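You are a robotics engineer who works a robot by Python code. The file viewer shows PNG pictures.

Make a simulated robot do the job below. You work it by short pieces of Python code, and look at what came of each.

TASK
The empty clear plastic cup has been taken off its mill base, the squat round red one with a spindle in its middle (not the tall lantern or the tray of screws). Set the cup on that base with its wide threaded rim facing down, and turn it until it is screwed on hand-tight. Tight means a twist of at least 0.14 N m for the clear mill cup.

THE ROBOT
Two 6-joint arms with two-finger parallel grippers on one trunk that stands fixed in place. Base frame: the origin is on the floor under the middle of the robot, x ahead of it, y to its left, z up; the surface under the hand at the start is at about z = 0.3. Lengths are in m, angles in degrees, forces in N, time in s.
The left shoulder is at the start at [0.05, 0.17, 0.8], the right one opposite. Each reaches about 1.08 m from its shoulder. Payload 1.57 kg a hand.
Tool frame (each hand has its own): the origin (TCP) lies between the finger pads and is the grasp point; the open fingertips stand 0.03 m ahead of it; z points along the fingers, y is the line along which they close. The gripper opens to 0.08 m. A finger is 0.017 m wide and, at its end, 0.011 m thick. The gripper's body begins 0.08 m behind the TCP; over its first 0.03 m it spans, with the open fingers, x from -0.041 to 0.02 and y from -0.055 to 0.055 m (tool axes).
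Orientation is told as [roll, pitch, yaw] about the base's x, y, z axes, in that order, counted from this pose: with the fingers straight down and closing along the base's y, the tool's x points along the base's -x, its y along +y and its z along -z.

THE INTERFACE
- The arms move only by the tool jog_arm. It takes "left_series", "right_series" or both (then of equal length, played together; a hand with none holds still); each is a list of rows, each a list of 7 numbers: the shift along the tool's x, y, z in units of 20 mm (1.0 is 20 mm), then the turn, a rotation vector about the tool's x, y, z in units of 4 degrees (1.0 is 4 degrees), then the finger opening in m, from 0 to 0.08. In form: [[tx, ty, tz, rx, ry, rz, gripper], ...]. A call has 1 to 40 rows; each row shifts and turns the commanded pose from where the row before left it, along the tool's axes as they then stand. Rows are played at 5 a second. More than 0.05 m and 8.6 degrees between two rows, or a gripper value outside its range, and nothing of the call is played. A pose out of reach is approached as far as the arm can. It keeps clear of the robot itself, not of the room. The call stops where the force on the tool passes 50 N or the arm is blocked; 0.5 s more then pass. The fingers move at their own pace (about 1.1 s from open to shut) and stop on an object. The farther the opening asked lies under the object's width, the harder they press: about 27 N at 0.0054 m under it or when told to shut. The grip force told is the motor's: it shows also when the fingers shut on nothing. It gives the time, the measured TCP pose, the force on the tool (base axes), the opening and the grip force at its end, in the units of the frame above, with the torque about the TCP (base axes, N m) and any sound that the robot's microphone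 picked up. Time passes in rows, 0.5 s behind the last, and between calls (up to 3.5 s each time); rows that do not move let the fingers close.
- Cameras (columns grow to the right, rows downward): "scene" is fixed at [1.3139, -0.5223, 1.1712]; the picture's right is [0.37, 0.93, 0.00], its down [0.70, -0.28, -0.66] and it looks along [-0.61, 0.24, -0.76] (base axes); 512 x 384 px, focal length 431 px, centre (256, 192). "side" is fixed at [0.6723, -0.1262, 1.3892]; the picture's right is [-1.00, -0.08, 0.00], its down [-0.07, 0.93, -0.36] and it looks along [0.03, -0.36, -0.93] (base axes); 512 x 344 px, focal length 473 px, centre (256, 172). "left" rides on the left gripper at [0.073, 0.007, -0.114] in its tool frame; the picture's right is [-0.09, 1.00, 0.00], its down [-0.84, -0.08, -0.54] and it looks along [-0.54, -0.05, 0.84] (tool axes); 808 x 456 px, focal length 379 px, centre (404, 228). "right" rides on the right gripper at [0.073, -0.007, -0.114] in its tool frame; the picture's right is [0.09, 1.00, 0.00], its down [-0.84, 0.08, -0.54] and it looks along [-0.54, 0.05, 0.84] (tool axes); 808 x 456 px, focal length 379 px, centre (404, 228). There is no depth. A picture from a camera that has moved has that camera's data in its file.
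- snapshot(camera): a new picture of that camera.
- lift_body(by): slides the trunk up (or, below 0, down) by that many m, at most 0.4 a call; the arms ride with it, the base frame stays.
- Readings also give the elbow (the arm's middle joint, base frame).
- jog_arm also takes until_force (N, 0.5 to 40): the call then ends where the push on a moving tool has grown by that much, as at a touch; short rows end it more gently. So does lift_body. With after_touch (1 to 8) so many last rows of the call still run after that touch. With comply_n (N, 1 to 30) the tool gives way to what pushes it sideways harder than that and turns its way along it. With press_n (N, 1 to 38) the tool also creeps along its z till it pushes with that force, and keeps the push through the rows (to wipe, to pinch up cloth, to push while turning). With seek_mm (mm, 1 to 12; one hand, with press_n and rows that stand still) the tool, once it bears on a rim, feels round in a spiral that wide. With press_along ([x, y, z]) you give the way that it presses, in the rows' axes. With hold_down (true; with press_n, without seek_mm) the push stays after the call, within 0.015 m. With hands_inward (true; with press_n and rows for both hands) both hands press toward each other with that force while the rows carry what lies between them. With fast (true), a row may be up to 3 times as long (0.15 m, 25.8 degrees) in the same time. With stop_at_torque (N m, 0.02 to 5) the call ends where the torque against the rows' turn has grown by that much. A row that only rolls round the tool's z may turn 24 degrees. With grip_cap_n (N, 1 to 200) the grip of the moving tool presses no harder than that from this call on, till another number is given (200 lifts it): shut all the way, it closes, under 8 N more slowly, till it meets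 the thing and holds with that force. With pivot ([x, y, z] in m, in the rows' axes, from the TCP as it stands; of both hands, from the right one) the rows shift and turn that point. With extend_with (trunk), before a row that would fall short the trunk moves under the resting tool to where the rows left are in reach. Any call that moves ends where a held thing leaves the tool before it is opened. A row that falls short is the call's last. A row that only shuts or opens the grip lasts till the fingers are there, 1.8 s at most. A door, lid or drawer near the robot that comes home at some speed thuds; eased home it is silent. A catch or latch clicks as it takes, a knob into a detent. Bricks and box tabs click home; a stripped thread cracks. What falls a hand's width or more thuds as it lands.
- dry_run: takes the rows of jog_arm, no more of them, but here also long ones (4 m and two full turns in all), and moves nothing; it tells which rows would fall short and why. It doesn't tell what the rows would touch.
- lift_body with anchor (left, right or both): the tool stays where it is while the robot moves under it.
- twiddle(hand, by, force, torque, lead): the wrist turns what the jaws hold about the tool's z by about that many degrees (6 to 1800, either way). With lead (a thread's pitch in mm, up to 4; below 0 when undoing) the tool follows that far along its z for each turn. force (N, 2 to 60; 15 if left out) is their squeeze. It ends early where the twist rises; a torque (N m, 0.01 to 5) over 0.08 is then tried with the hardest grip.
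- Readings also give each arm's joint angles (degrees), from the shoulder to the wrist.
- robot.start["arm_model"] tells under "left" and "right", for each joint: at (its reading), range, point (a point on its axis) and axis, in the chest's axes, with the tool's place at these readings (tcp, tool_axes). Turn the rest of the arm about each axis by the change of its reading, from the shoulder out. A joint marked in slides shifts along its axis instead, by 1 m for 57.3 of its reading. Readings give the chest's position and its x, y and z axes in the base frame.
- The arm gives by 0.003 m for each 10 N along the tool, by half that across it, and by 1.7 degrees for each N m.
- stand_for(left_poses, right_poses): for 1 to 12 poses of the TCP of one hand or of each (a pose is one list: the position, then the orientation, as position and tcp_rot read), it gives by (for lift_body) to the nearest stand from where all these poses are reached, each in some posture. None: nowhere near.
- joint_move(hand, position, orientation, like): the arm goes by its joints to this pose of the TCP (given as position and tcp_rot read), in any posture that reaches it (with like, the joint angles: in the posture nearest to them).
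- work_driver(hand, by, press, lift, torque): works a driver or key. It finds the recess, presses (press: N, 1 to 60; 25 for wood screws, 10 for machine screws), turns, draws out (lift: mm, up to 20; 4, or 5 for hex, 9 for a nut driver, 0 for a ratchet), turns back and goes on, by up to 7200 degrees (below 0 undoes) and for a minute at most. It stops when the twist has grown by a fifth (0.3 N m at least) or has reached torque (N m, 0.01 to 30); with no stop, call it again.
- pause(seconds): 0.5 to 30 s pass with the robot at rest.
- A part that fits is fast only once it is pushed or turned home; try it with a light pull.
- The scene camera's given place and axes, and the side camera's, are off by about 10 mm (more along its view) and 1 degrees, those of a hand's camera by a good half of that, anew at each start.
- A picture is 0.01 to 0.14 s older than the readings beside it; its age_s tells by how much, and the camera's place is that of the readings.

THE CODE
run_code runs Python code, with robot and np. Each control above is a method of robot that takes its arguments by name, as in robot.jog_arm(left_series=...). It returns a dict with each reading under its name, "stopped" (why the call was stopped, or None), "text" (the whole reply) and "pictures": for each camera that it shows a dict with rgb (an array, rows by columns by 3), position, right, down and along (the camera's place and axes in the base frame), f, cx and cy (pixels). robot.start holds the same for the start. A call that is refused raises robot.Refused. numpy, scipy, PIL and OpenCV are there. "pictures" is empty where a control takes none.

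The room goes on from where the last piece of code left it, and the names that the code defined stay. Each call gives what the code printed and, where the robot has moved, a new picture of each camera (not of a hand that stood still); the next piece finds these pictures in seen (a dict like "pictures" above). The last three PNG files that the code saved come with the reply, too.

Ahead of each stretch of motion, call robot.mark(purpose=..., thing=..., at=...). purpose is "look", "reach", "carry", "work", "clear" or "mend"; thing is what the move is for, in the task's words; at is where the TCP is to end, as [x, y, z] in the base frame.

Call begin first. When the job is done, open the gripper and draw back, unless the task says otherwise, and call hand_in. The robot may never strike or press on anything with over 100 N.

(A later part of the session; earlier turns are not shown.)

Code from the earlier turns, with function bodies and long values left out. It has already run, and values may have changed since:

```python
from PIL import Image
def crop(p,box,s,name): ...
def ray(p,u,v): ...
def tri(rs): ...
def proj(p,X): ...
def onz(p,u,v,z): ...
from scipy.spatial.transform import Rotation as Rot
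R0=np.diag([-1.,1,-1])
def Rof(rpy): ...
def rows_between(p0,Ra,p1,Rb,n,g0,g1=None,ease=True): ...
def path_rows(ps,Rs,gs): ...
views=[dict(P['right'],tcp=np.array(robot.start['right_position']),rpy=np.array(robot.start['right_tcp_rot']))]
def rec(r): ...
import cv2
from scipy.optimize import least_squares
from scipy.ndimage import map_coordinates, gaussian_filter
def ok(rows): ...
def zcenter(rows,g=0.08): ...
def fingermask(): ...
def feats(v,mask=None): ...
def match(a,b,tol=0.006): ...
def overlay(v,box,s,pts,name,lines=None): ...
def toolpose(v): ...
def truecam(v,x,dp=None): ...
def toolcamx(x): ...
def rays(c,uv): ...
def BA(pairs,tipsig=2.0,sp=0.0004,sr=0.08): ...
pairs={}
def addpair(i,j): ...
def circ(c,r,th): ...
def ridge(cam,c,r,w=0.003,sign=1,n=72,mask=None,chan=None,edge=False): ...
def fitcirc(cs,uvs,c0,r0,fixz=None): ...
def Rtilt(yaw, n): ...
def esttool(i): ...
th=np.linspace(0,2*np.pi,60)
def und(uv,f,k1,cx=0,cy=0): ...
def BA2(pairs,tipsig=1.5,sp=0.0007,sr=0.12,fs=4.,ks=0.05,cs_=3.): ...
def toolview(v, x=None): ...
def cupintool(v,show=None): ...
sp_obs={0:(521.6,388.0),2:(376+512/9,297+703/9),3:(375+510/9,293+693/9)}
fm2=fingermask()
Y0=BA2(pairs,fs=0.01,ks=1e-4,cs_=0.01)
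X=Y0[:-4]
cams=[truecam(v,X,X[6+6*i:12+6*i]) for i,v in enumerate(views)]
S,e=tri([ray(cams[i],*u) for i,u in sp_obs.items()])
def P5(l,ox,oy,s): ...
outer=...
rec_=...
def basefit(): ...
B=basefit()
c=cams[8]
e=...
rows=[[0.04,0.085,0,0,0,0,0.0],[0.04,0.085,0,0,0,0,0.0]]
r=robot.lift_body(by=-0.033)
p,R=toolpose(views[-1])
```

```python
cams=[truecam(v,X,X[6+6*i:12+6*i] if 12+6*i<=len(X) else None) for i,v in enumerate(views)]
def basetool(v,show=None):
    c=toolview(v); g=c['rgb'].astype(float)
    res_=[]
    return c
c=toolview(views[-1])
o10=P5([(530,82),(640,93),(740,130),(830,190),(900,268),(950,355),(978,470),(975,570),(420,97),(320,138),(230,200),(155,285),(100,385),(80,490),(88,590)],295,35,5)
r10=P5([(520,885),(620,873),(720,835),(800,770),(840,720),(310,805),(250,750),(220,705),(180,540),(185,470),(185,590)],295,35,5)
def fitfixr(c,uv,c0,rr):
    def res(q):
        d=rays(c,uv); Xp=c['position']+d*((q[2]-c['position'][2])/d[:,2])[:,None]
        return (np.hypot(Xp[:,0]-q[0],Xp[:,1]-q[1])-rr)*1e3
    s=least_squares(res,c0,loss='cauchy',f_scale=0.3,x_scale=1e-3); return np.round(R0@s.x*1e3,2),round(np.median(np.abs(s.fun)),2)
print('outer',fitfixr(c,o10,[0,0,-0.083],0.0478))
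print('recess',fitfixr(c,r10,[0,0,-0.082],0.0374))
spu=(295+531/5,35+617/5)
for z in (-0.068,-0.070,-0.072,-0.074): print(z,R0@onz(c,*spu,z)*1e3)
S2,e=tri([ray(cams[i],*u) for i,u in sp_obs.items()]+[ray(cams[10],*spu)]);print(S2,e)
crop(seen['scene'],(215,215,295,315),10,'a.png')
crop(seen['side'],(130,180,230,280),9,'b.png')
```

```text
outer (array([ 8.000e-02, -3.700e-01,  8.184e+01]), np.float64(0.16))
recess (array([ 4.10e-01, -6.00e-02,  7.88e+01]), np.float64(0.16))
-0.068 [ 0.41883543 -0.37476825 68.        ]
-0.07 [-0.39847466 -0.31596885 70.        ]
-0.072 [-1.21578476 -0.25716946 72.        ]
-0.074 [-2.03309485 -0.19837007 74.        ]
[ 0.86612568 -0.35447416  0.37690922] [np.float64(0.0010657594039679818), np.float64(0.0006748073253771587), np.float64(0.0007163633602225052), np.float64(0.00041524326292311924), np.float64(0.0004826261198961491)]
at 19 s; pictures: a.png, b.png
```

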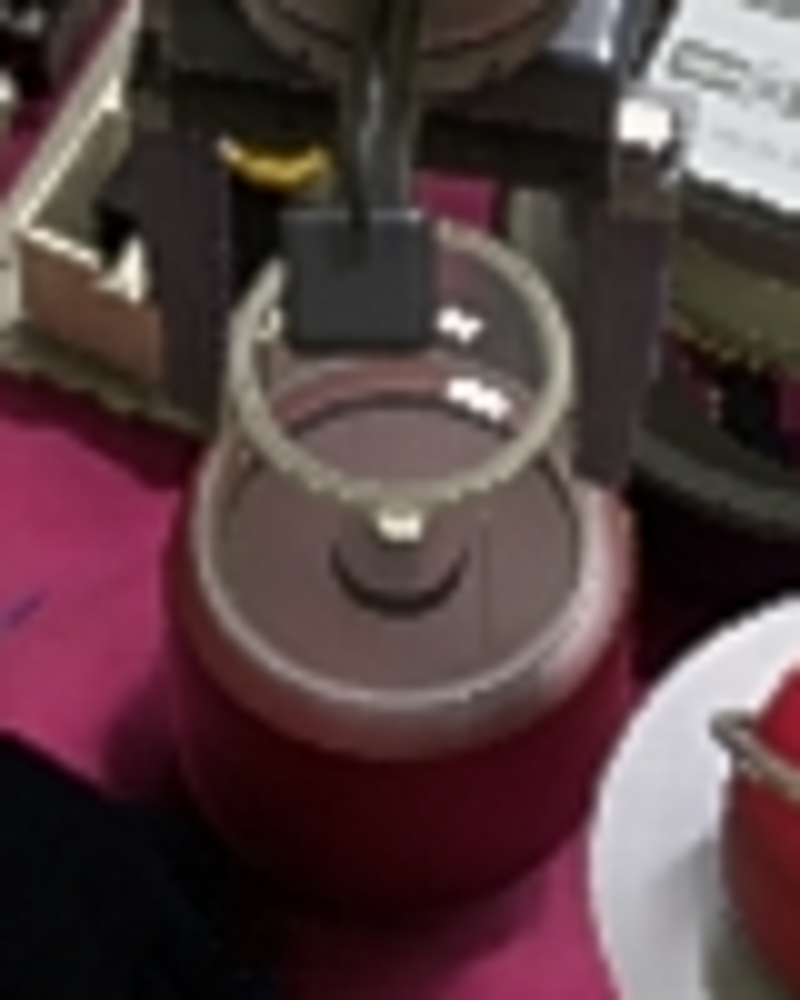

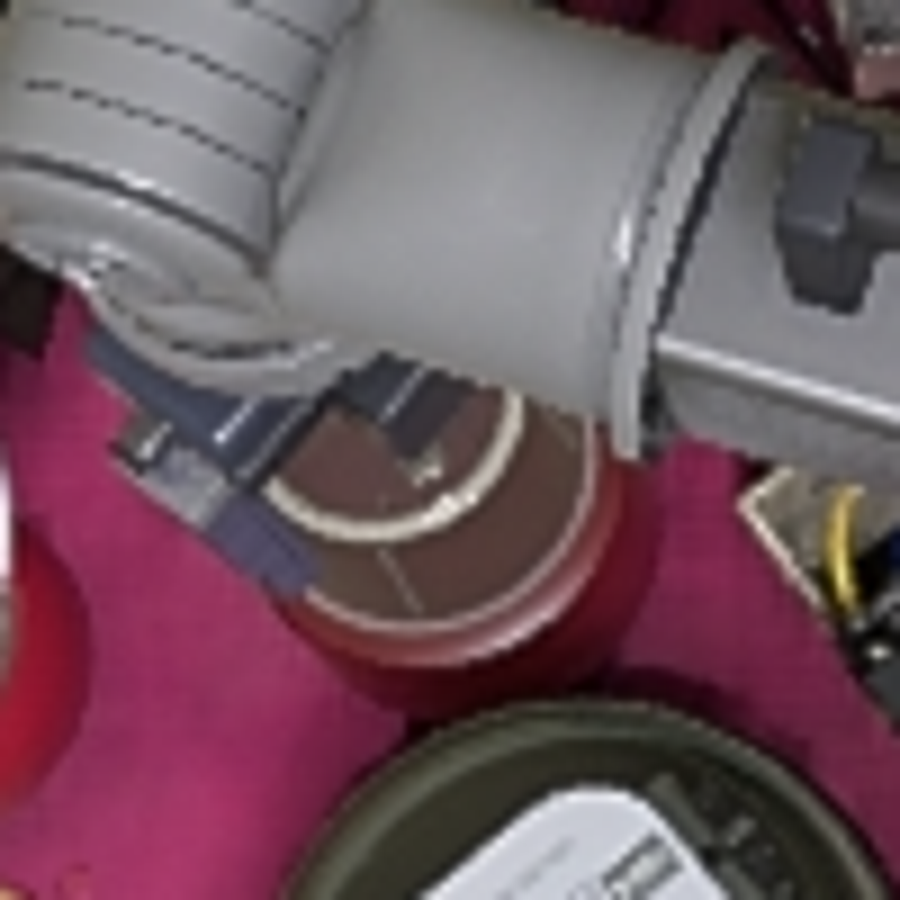

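```python
robot.mark(purpose='work',thing='clear mill cup',at=[0.8665,-0.3548,0.442])
def brief(r):
    print({k:r[k] for k in r if k.startswith('right') or k in('stopped','time','chest position')})
rows=[[0,0,0,0,0,a/4,0.0] for a in [4,8]+[10]*7+[8]]
print(robot.dry_run(right_series=rows)['text'])
r=robot.jog_arm(right_series=rows,stop_at_torque=0.18); rec(r)
cupintool(views[-1])
p,R=toolpose(views[-1]);print(np.round(p,4),np.round(Rot.from_matrix(R@R0.T).as_euler('xyz',degrees=True),2))
crop(views[-1],(295,35,515,255),5,'a.png')
```

```text
every row is in reach
time: 21.9
left_position: [0.7927, 0.1712, 0.4457]
left_tcp_rot: [0.0, 0.0, -0.1]
left_wrist_force: [-0.4, 0.1, 1.0]
left_ft_torque: [-0.03, 0.03, -0.01]
left_opening: 0.08
left_grip_force: 0.2
left_joint angles: [0.0, 0.0, 8.9, 10.7, 0.0, -90.0, 0.0]
left_elbow: [0.6939, 0.1692, 0.6695]
right_position: [0.8666, -0.3565, 0.4448]
right_tcp_rot: [-0.2, 0.1, 58.0]
right_wrist_force: [3.0, -1.2, 10.1]
right_ft_torque: [0.03, -0.04, 0.02]
right_opening: 0.0711
right_grip_force: 15.5
right_joint angles: [12.7, 0.0, 12.5, 12.5, -0.3, -89.9, -70.8]
right_elbow: [0.7702, -0.3309, 0.6656]
right joints allow a turn about the tool's z of: [240.0, -100.0]
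trunk travel left (down, up): [-0.172, 0.798]
chest position: [0.0001, 0.0003, 0.6664]
chest axes: [[1.0, -0.0001, -0.0002], [0.0001, 1.0, 0.0], [0.0002, 0.0, 1.0]]
ring in tool [-0.27 -0.13 71.08] 0.17 68
ring in tool [1.38 0.42 8.72] 0.3 66
[ 0.8673 -0.3556  0.4456] [-0.19  0.11 58.02]
at 22 s; pictures: scene, right, side, a.png
```

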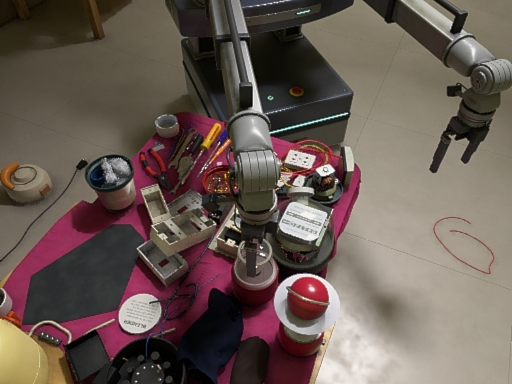

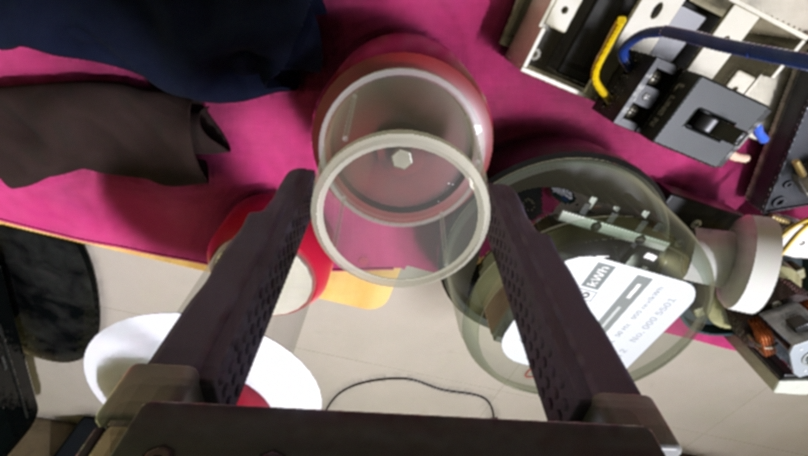

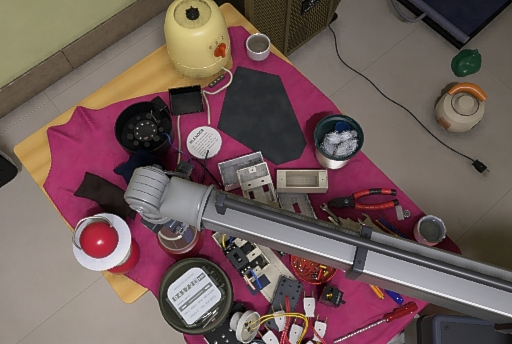

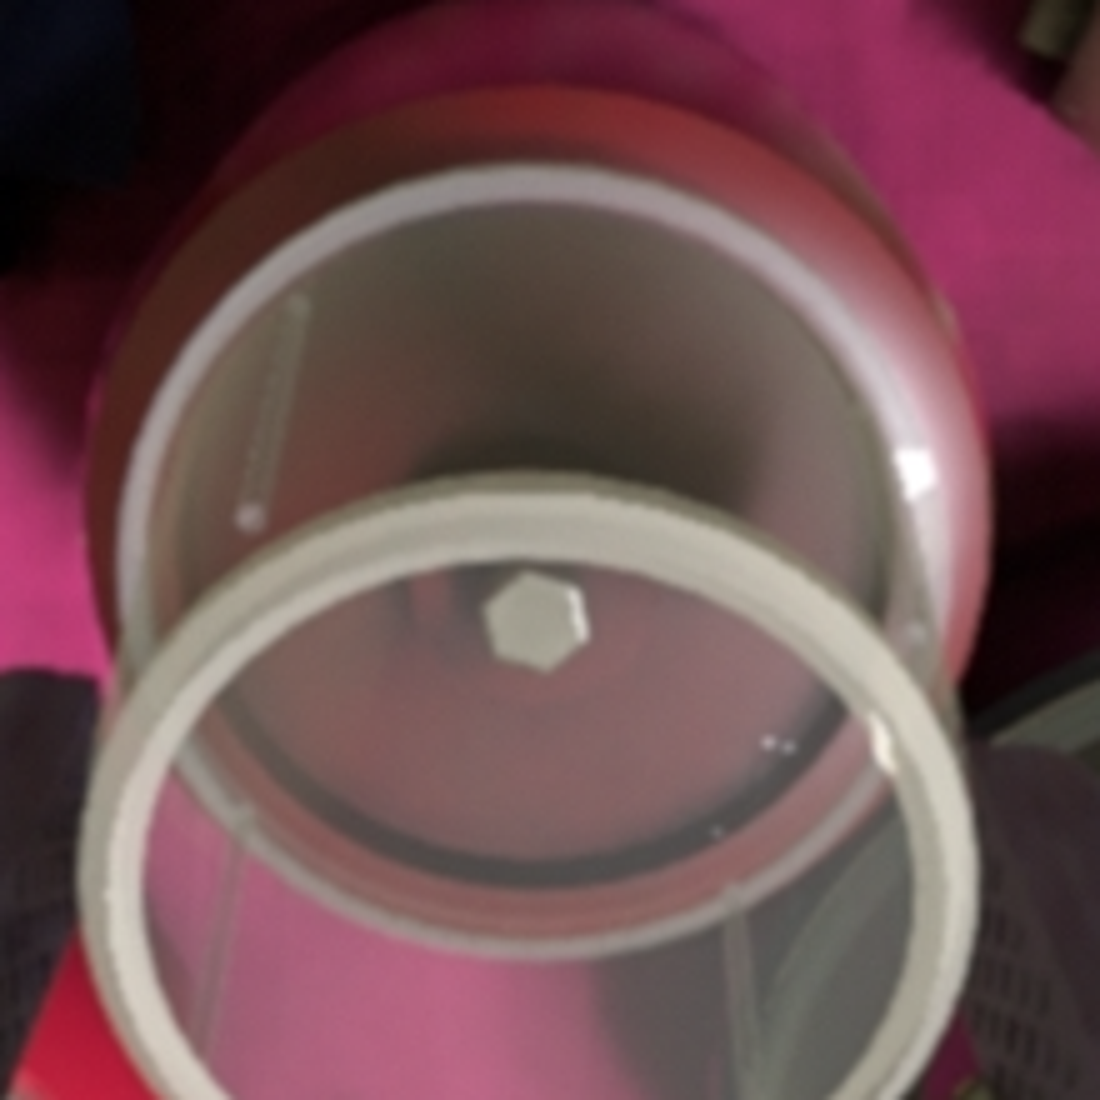

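```python
rows=[[0,0,0,0,0,a/4,0.0] for a in [4,8]+[10]*7+[8]]
r=robot.jog_arm(right_series=rows,stop_at_torque=0.18,press_n=12); rec(r)
p,R=toolpose(views[-1]);print(np.round(p,4),np.round(Rot.from_matrix(R@R0.T).as_euler('xyz',degrees=True),2))
crop(views[-1],(295,35,515,255),5,'a.png')
```

```text
time: 23.0
left_position: [0.7928, 0.1714, 0.4455]
left_tcp_rot: [0.0, 0.1, -0.1]
left_wrist_force: [0.5, -0.1, 0.0]
left_ft_torque: [-0.01, -0.01, -0.02]
left_opening: 0.08
left_grip_force: 0.0
left_joint angles: [0.0, 0.0, 8.9, 10.7, 0.0, -90.0, 0.0]
left_elbow: [0.6939, 0.1692, 0.6695]
right_position: [0.8669, -0.357, 0.4445]
right_tcp_rot: [-0.1, 0.2, 35.2]
right_wrist_force: [1.1, -1.2, 6.8]
right_ft_torque: [0.02, 0.06, 0.01]
right_opening: 0.0711
right_grip_force: 15.2
right_joint angles: [12.8, 0.0, 12.6, 12.6, -0.2, -90.0, -48.0]
right_elbow: [0.7722, -0.3326, 0.6675]
right hand out of reach, approached as far as the arm can: row 4 (row 4: the arm is stretched; short by 0.0 m and 9.0 degrees)
right joints allow a turn about the tool's z of: [220.0, -120.0]
trunk travel left (down, up): [-0.172, 0.798]
chest position: [0.0003, 0.0002, 0.6664]
chest axes: [[1.0, 0.0, -0.0005], [0.0, 1.0, 0.0001], [0.0005, -0.0001, 1.0]]
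[ 0.8677 -0.3553  0.4448] [-0.05  0.07 35.18]
at 23 s; pictures: scene, right, side, a.png
```

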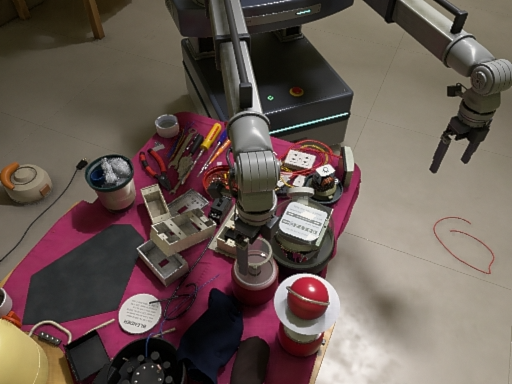

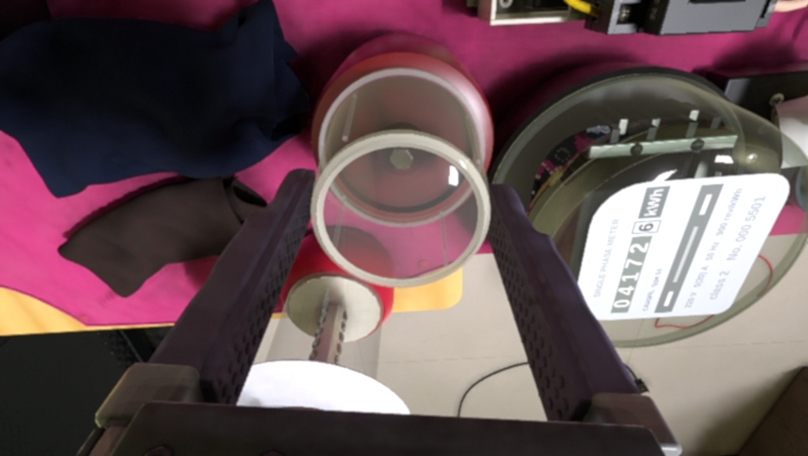

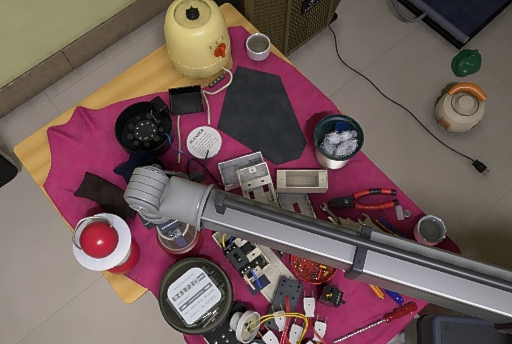

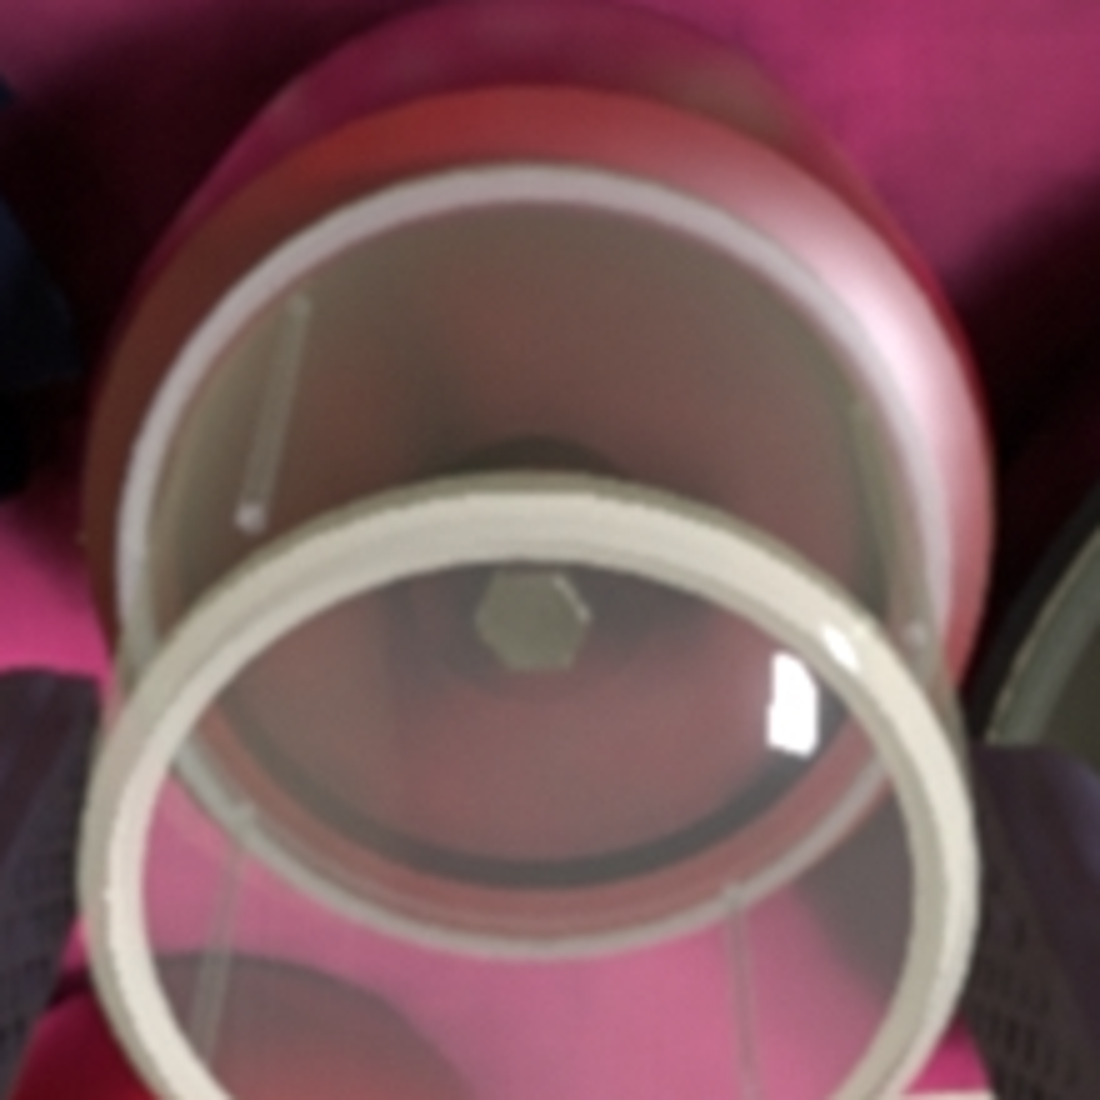

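```python
r=robot.lift_body(by=-0.0015); brief(r)
Fz=r['right_wrist_force'][2]
rows=[[0,0,0,0,0,a/4,0.0] for a in [5]+[10]*9+[5]]
print(zcenter(rows))
if 12<Fz<32 and ok(rows):
    r=robot.jog_arm(right_series=rows,stop_at_torque=0.18); rec(r)
    p,R=toolpose(views[-1]);print(np.round(p,4),np.round(Rot.from_matrix(R@R0.T).as_euler('xyz',degrees=True),2))
    crop(views[-1],(295,35,515,255),5,'a.png')
```

```text
{'stopped': None, 'time': 23.5, 'right_position': [0.8669, -0.357, 0.4445], 'right_tcp_rot': [-0.1, 0.1, 35.2], 'right_wrist_force': [2.1, -1.6, 17.2], 'right_ft_torque': [0.03, 0.0, 0.02], 'right_opening': 0.0711, 'right_grip_force': 15.2, 'right_joint angles': [12.8, 0.0, 12.6, 12.6, -0.2, -90.0, -47.9], 'right_elbow': [0.771, -0.3338, 0.6643], 'chest position': [0.0007, -0.0002, 0.6644]}
([-2.8984375, 3.1171875], 0.109375)
time: 25.6
left_position: [0.7922, 0.1695, 0.4446]
left_tcp_rot: [0.0, 0.0, -0.1]
left_wrist_force: [0.4, -1.1, -0.4]
left_ft_torque: [-0.01, 0.01, 0.03]
left_opening: 0.08
left_grip_force: 0.1
left_joint angles: [0.0, 0.0, 8.9, 10.7, 0.0, -90.0, 0.0]
left_elbow: [0.6955, 0.1681, 0.6648]
right_position: [0.8661, -0.355, 0.4437]
right_tcp_rot: [-0.2, -0.3, -29.0]
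right_wrist_force: [1.3, -0.4, 9.5]
right_ft_torque: [0.09, -0.09, -0.14]
right_opening: 0.0706
right_grip_force: 14.7
right_joint angles: [12.8, 0.0, 12.5, 12.5, -0.1, -89.7, 16.3]
right_elbow: [0.7692, -0.3338, 0.6646]
right joints allow a turn about the tool's z of: [150.0, -180.0]
trunk travel left (down, up): [-0.17, 0.8]
chest position: [0.0011, -0.0006, 0.664]
chest axes: [[1.0, 0.0001, -0.0002], [-0.0001, 1.0, -0.0001], [0.0002, 0.0001, 1.0]]
stopped in row 9 (right hand): the torque grew by the amount asked; the commanded pose is now the measured one
[ 0.8674 -0.3556  0.4439] [ -0.07  -0.47 -29.05]
at 26 s; pictures: scene, right, side, a.png
```

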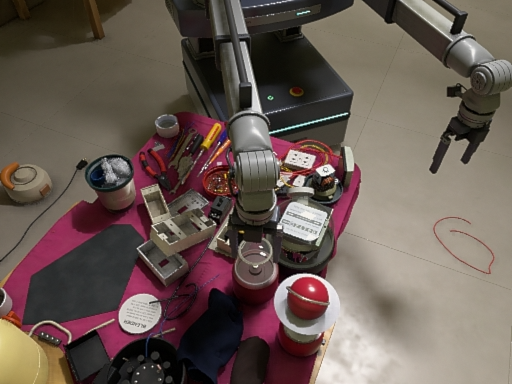

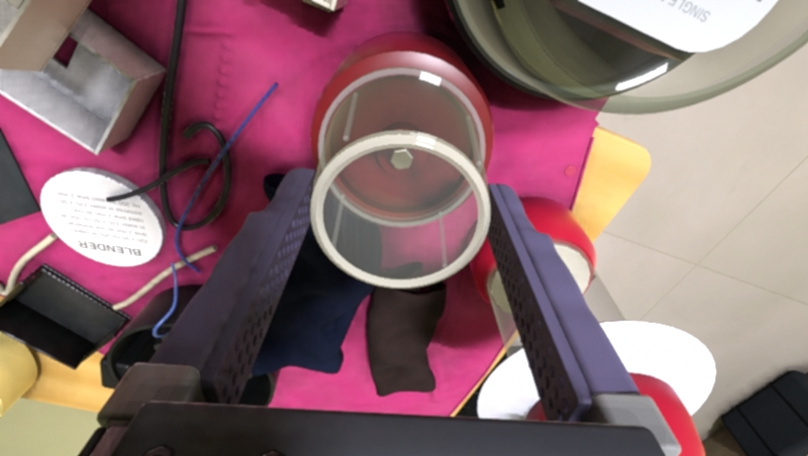

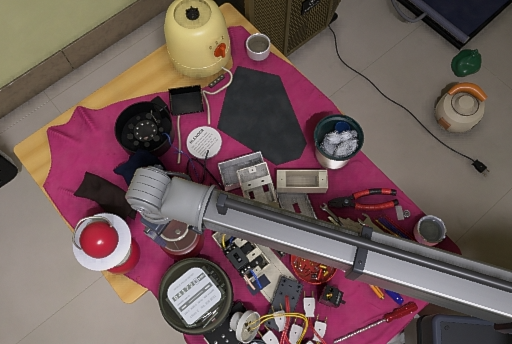

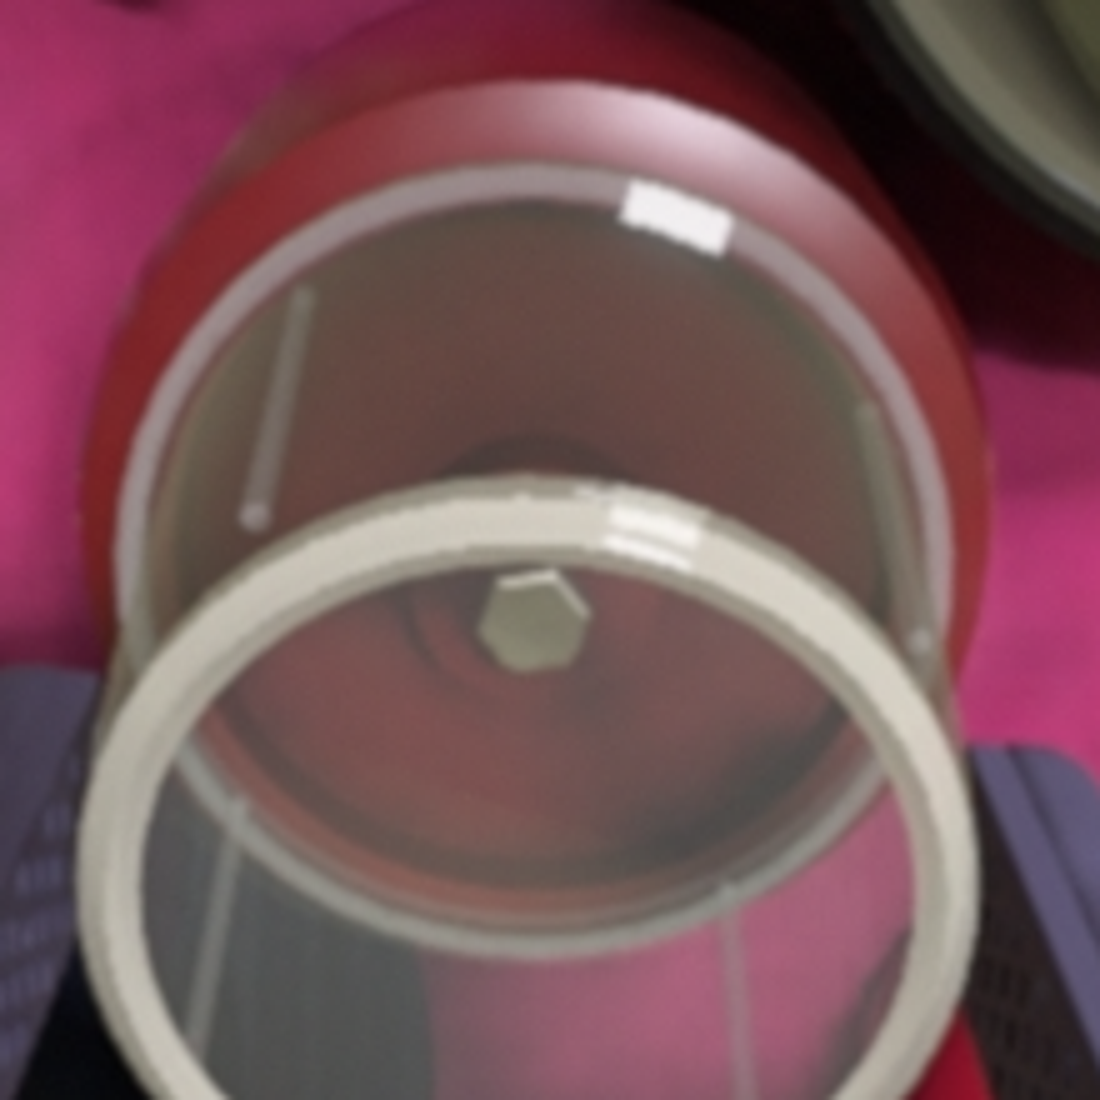

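```python
rows=[[0,0,0,0,0,a/4,0.0] for a in [1,1,1,1,0,0,0]]
assert ok(rows)
r=robot.jog_arm(right_series=rows); rec(r)
crop(views[-1],(295,35,515,255),5,'a.png')
```

```text
time: 27.2
left_position: [0.7922, 0.1694, 0.4446]
left_tcp_rot: [0.0, 0.1, -0.1]
left_wrist_force: [-0.9, -0.1, -0.5]
left_mean force: [0.0, 0.03, -0.4]
left_ft_torque: [-0.03, -0.03, 0.01]
left_opening: 0.08
left_grip_force: 0.1
left_joint angles: [0.0, 0.0, 8.9, 10.7, 0.0, -90.0, 0.0]
left_elbow: [0.6955, 0.1681, 0.6648]
right_position: [0.8679, -0.3565, 0.4453]
right_tcp_rot: [-0.1, -0.2, -32.6]
right_wrist_force: [-0.1, 0.0, 8.5]
right_mean force: [-0.03, -0.53, 8.21]
right_ft_torque: [-0.01, -0.01, 0.13]
right_opening: 0.0705
right_grip_force: 14.6
right_joint angles: [12.8, 0.0, 12.5, 12.5, -0.1, -89.8, 19.8]
right_elbow: [0.77, -0.3323, 0.6642]
right joints allow a turn about the tool's z of: [150.0, -190.0]
trunk travel left (down, up): [-0.17, 0.8]
chest position: [0.0011, -0.0007, 0.6641]
chest axes: [[1.0, 0.0, -0.0003], [0.0, 1.0, 0.0], [0.0003, 0.0, 1.0]]
at 27 s; pictures: scene, right, side, a.png
```

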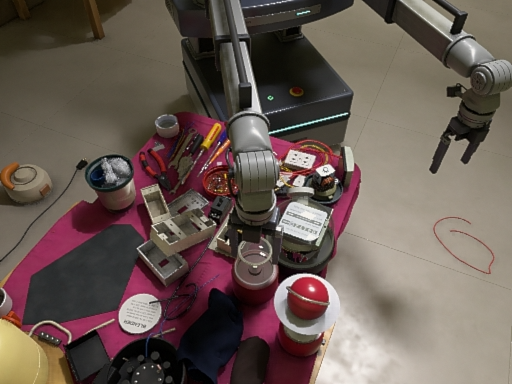

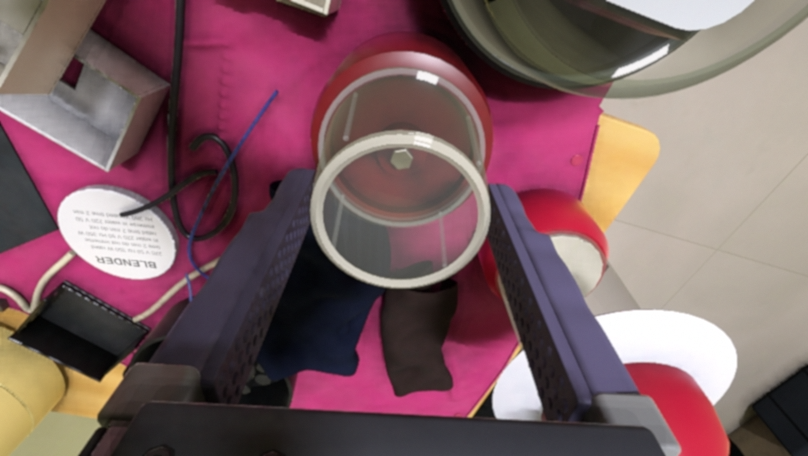

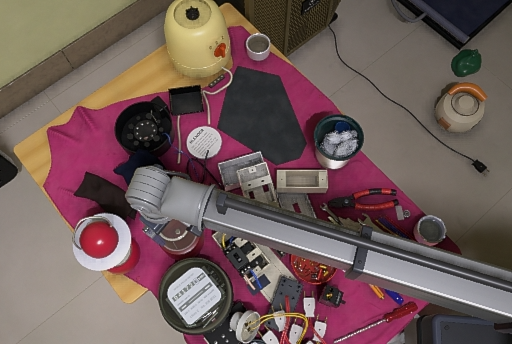

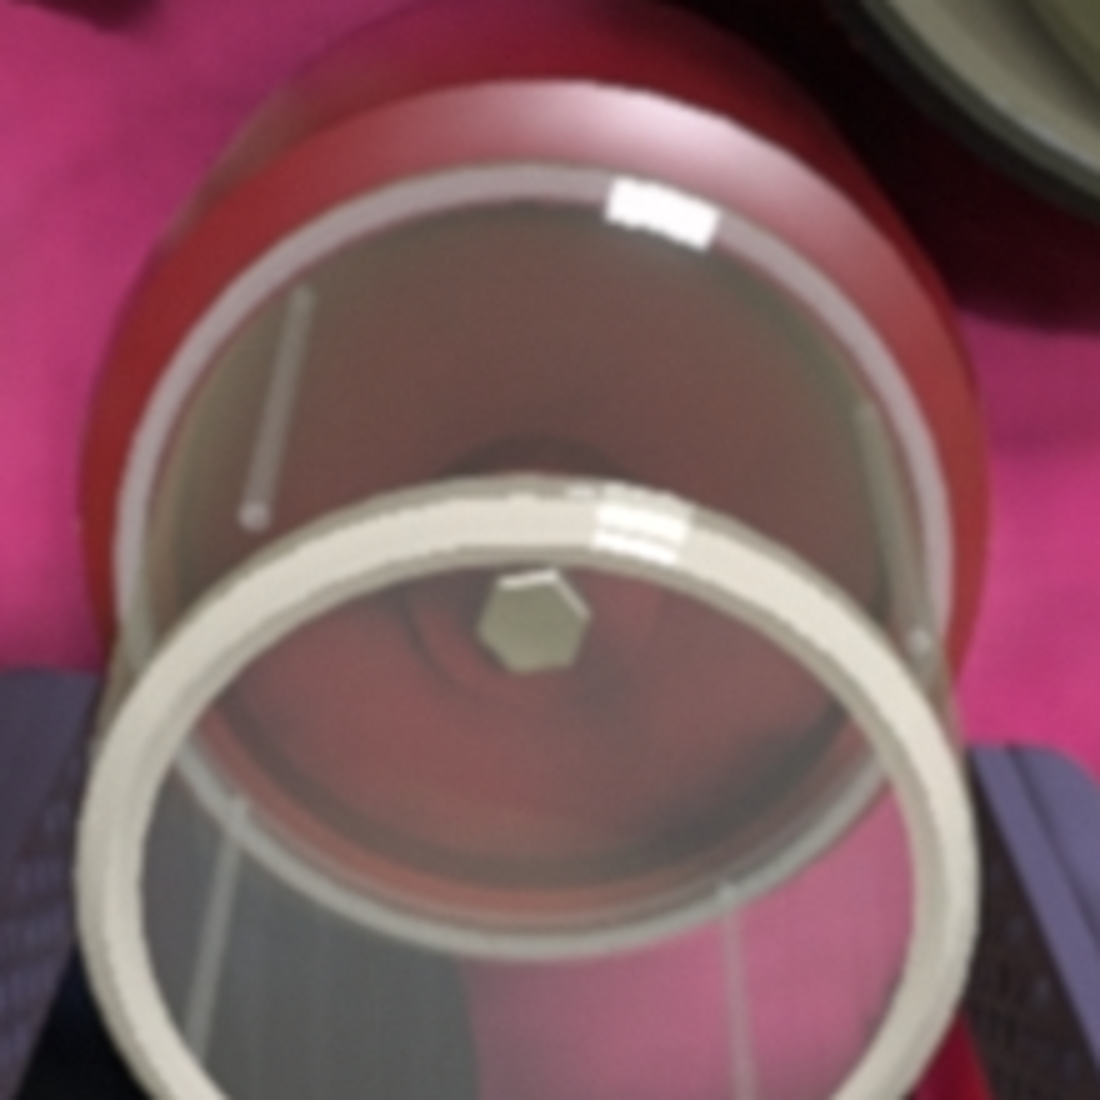

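```python
def topview(v,z,half,res=0.0001,c0=(0,0)):
    c=toolview(v); n=int(2*half/res); a=(np.arange(n)-n/2+0.5)*res
    # picture right = +y, picture down = +x (z-up frame)
    XX,YY=np.meshgrid(a+c0[0],a+c0[1],indexing='ij')
    uv=proj(c,np.stack([XX.ravel(),YY.ravel(),np.full(XX.size,z)],1))
    return np.stack([map_coordinates(v['rgb'][...,k].astype(float),[uv[:,1]-0.5,uv[:,0]-0.5],order=3) for k in range(3)],1).reshape(n,n,3)
def hexang(v):
    im=topview(v,-0.068,0.009); g=im[...,1]+im[...,2]-1.2*im[...,0]
    gs=gaussian_filter(g,2); gy,gx=np.gradient(gs); n=len(g); a=(np.arange(n)-n/2+.5)*0.1
    rr=np.hypot(*np.meshgrid(a,a)); w=(rr>3)&(rr<7)
    m=np.hypot(gx,gy); m=np.minimum(m,np.percentile(m[w],90)); ang=np.arctan2(gy,gx)
    return np.degrees(np.angle(np.sum((m**2*np.exp(6j*ang))[w])))/6, im
ims=[]
for i in range(10,len(views)):
    a,im=hexang(views[i]); ims.append(im); yaw=views[i]['rpy'][2]
    print(i,'yaw',yaw,'hex in picture (cw)',round(a,1),'hex in room (ccw, mod 60)',round((yaw-a)%60,1))
Image.fromarray(np.clip(np.hstack(ims),0,255).astype(np.uint8)).resize((len(ims)*300,300),Image.BICUBIC).save('a.png')
```

```text
10 yaw 147.7 hex in picture (cw) 13.1 hex in room (ccw, mod 60) 14.6
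11 yaw 58.0 hex in picture (cw) -18.9 hex in room (ccw, mod 60) 16.9
12 yaw 35.2 hex in picture (cw) 22.0 hex in room (ccw, mod 60) 13.2
13 yaw -29.0 hex in picture (cw) 17.5 hex in room (ccw, mod 60) 13.5
14 yaw -32.6 hex in picture (cw) 17.8 hex in room (ccw, mod 60) 9.6
at 27 s; pictures: a.png
```

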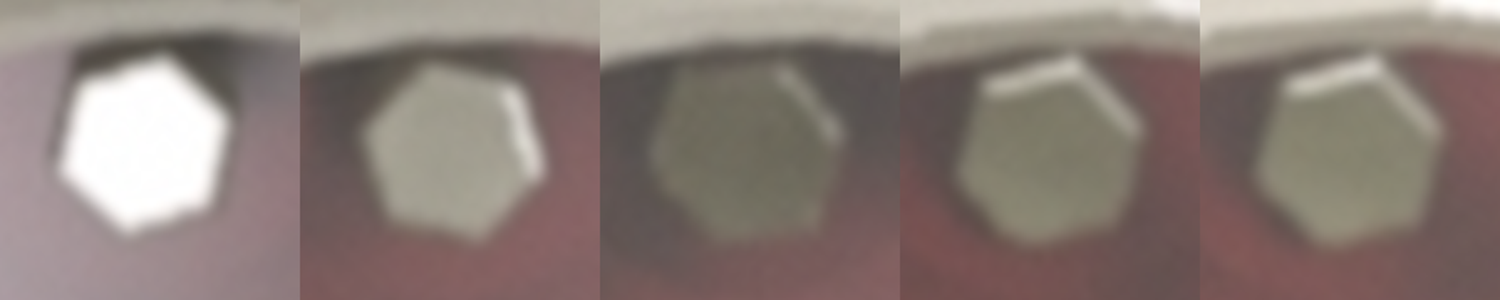

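```python
r=robot.lift_body(by=-0.0017); brief(r)
Fz=r['right_wrist_force'][2]
rows=[[0,0,0,0,0,a/4,0.0] for a in [1,1.25,1.25,1,0.5,0,0]]
if 12<Fz<30 and ok(rows):
    r=robot.jog_arm(right_series=rows); rec(r)
    a,im=hexang(views[-1]); yaw=views[-1]['rpy'][2]
    print('yaw',yaw,'hex in picture (cw)',round(a,1),'hex in room (ccw, mod 60)',round((yaw-a)%60,1))
    crop(views[-1],(295,35,515,255),5,'a.png')
```

```text
{'stopped': None, 'time': 27.8, 'right_position': [0.8678, -0.3565, 0.4453], 'right_tcp_rot': [-0.1, -0.4, -32.7], 'right_wrist_force': [1.9, -0.7, 16.7], 'right_ft_torque': [-0.02, 0.02, 0.2], 'right_opening': 0.0705, 'right_grip_force': 14.9, 'right_joint angles': [12.8, 0.0, 12.5, 12.5, -0.2, -89.7, 19.8], 'right_elbow': [0.769, -0.3355, 0.6649], 'chest position': [0.0002, 0.0003, 0.6639]}
time: 29.2
left_position: [0.7926, 0.1705, 0.4422]
left_tcp_rot: [0.0, 0.0, -0.1]
left_wrist_force: [0.9, -0.1, -0.6]
left_mean force: [0.12, 0.27, 0.02]
left_ft_torque: [-0.02, 0.0, 0.0]
left_opening: 0.08
left_grip_force: 0.0
left_joint angles: [0.0, 0.0, 8.9, 10.7, 0.0, -90.0, 0.0]
left_elbow: [0.6933, 0.1719, 0.6664]
right_position: [0.8658, -0.3566, 0.444]
right_tcp_rot: [-0.4, -0.5, -37.2]
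right_wrist_force: [1.4, -0.4, 23.4]
right_mean force: [-0.04, -0.7, 22.32]
right_ft_torque: [-0.01, 0.09, 0.37]
right_opening: 0.0706
right_grip_force: 15.0
right_joint angles: [12.7, 0.0, 12.5, 12.5, -0.5, -89.7, 24.4]
right_elbow: [0.767, -0.3299, 0.6645]
right joints allow a turn about the tool's z of: [140.0, -190.0]
trunk travel left (down, up): [-0.169, 0.801]
chest position: [-0.0002, 0.0003, 0.6616]
chest axes: [[1.0, 0.0, 0.0009], [0.0, 1.0, -0.0005], [-0.0009, 0.0005, 1.0]]
yaw -37.2 hex in picture (cw) 15.2 hex in room (ccw, mod 60) 7.6
at 29 s; pictures: scene, right, side, a.png
```

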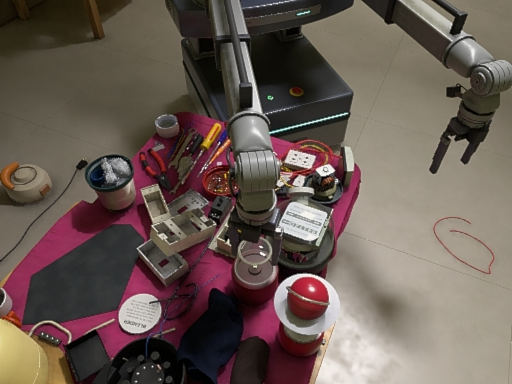

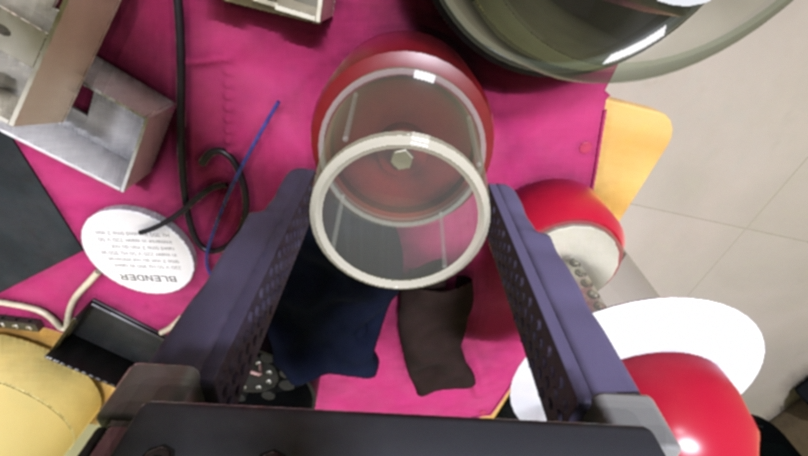

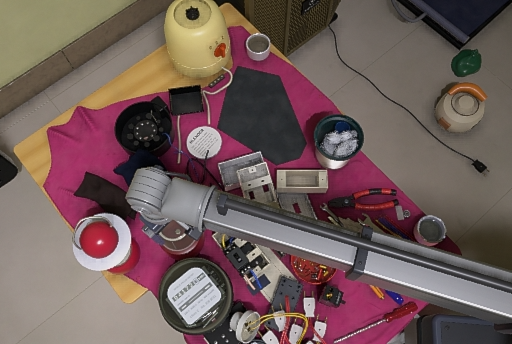

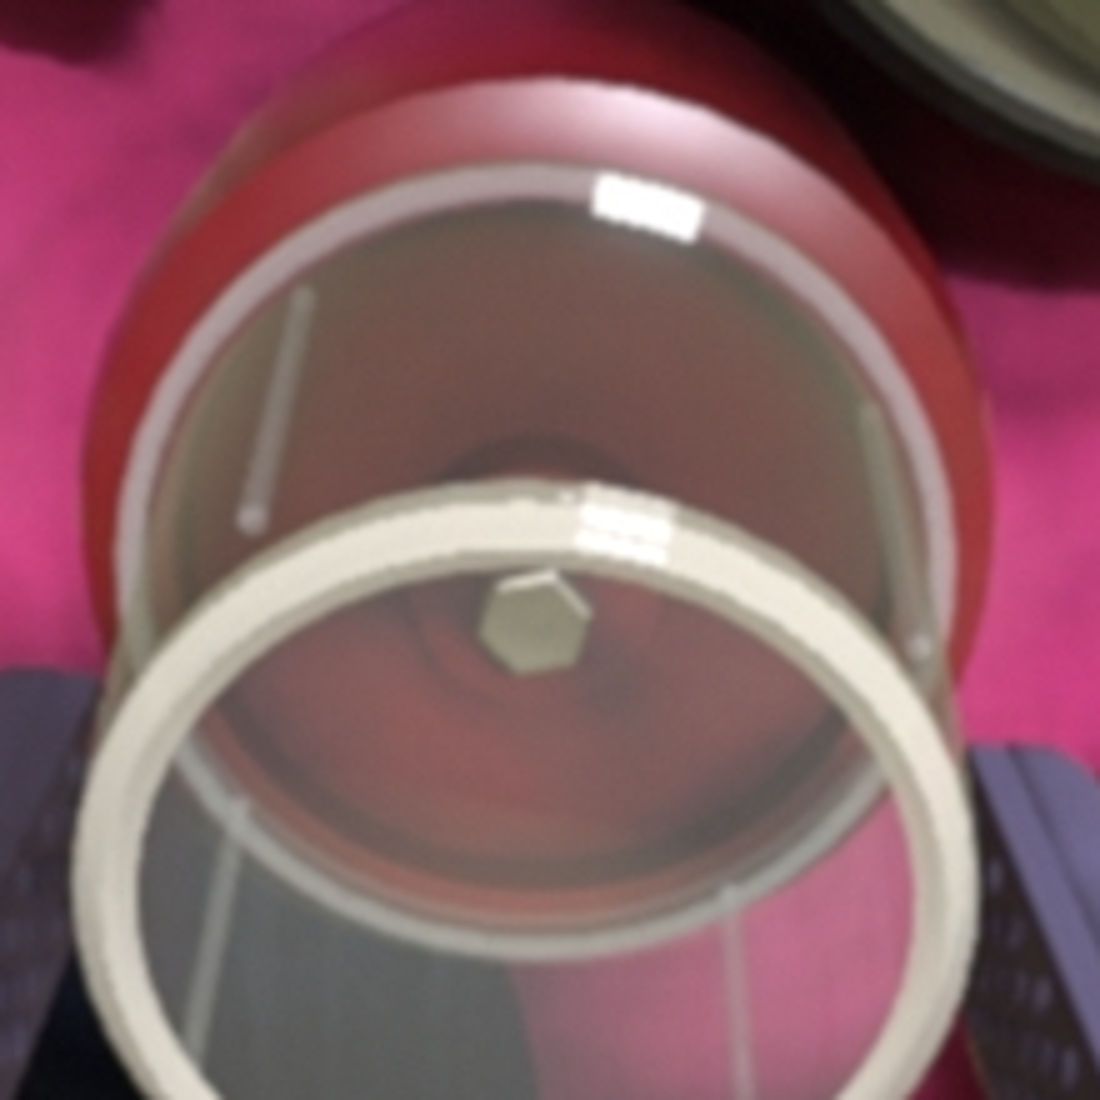

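```python
robot.mark(purpose='clear',thing='clear mill cup',at=[0.8665,-0.356,0.575])
r=robot.lift_body(by=0.0028); brief(r)
r=robot.jog_arm(right_series=[[0,0,0,0,0,0,0.08]]); rec(r)
if r['right_opening']>0.078:
    r=robot.lift_body(by=0.13); rec(r)
    crop(views[-2],(295,35,515,255),5,'a.png')
```

```text
{'stopped': None, 'time': 30.1, 'right_position': [0.8678, -0.3566, 0.4448], 'right_tcp_rot': [-0.2, -0.4, -37.9], 'right_wrist_force': [-0.8, 1.1, -2.8], 'right_ft_torque': [-0.04, -0.02, -0.01], 'right_opening': 0.0706, 'right_grip_force': 14.6, 'right_joint angles': [12.7, 0.0, 12.5, 12.5, -0.4, -89.7, 25.2], 'right_elbow': [0.7688, -0.3323, 0.6654], 'chest position': [0.0013, 0.0006, 0.6661]}
time: 30.7
left_position: [0.7929, 0.1694, 0.4456]
left_tcp_rot: [0.0, 0.1, -0.1]
left_wrist_force: [0.5, 0.2, -0.1]
left_mean force: [0.0, -0.05, -0.38]
left_ft_torque: [-0.02, 0.0, 0.0]
left_opening: 0.08
left_grip_force: 0.0
left_joint angles: [0.0, 0.0, 8.9, 10.7, 0.0, -90.0, 0.0]
left_elbow: [0.693, 0.1701, 0.6675]
right_position: [0.8678, -0.3565, 0.4452]
right_tcp_rot: [-0.3, -0.3, -38.0]
right_wrist_force: [-0.1, -0.6, -0.4]
right_mean force: [-0.17, 0.14, -1.37]
right_ft_torque: [0.0, 0.04, 0.0]
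right_opening: 0.0801
right_grip_force: 0.1
right_joint angles: [12.7, 0.0, 12.5, 12.5, -0.4, -89.7, 25.2]
right_elbow: [0.7688, -0.3323, 0.6654]
right joints allow a turn about the tool's z of: [140.0, -190.0]
trunk travel left (down, up): [-0.171, 0.799]
chest position: [0.0012, 0.0006, 0.6663]
chest axes: [[1.0, 0.0, -0.001], [0.0, 1.0, 0.0003], [0.001, -0.0003, 1.0]]
time: 32.7
left_position: [0.7939, 0.1694, 0.5759]
left_tcp_rot: [0.0, 0.1, -0.1]
left_wrist_force: [0.5, 0.1, 0.5]
left_ft_torque: [0.02, 0.0, 0.01]
left_opening: 0.08
left_grip_force: 0.1
left_joint angles: [0.0, 0.0, 8.9, 10.7, 0.0, -90.0, 0.0]
left_elbow: [0.6933, 0.1696, 0.7966]
right_position: [0.867, -0.3547, 0.5742]
right_tcp_rot: [-0.4, -0.4, -37.9]
right_wrist_force: [0.2, 0.4, 1.0]
right_ft_torque: [-0.01, 0.01, -0.02]
right_opening: 0.0801
right_grip_force: 0.1
right_joint angles: [12.7, 0.0, 12.5, 12.5, -0.4, -89.7, 25.3]
right_elbow: [0.7683, -0.3335, 0.7973]
trunk travel left (down, up): [-0.301, 0.669]
chest position: [0.0006, 0.0002, 0.7964]
chest axes: [[1.0, 0.0, -0.0011], [0.0, 1.0, 0.0003], [0.0011, -0.0003, 1.0]]
at 33 s; pictures: scene, right, left, side, a.png
```

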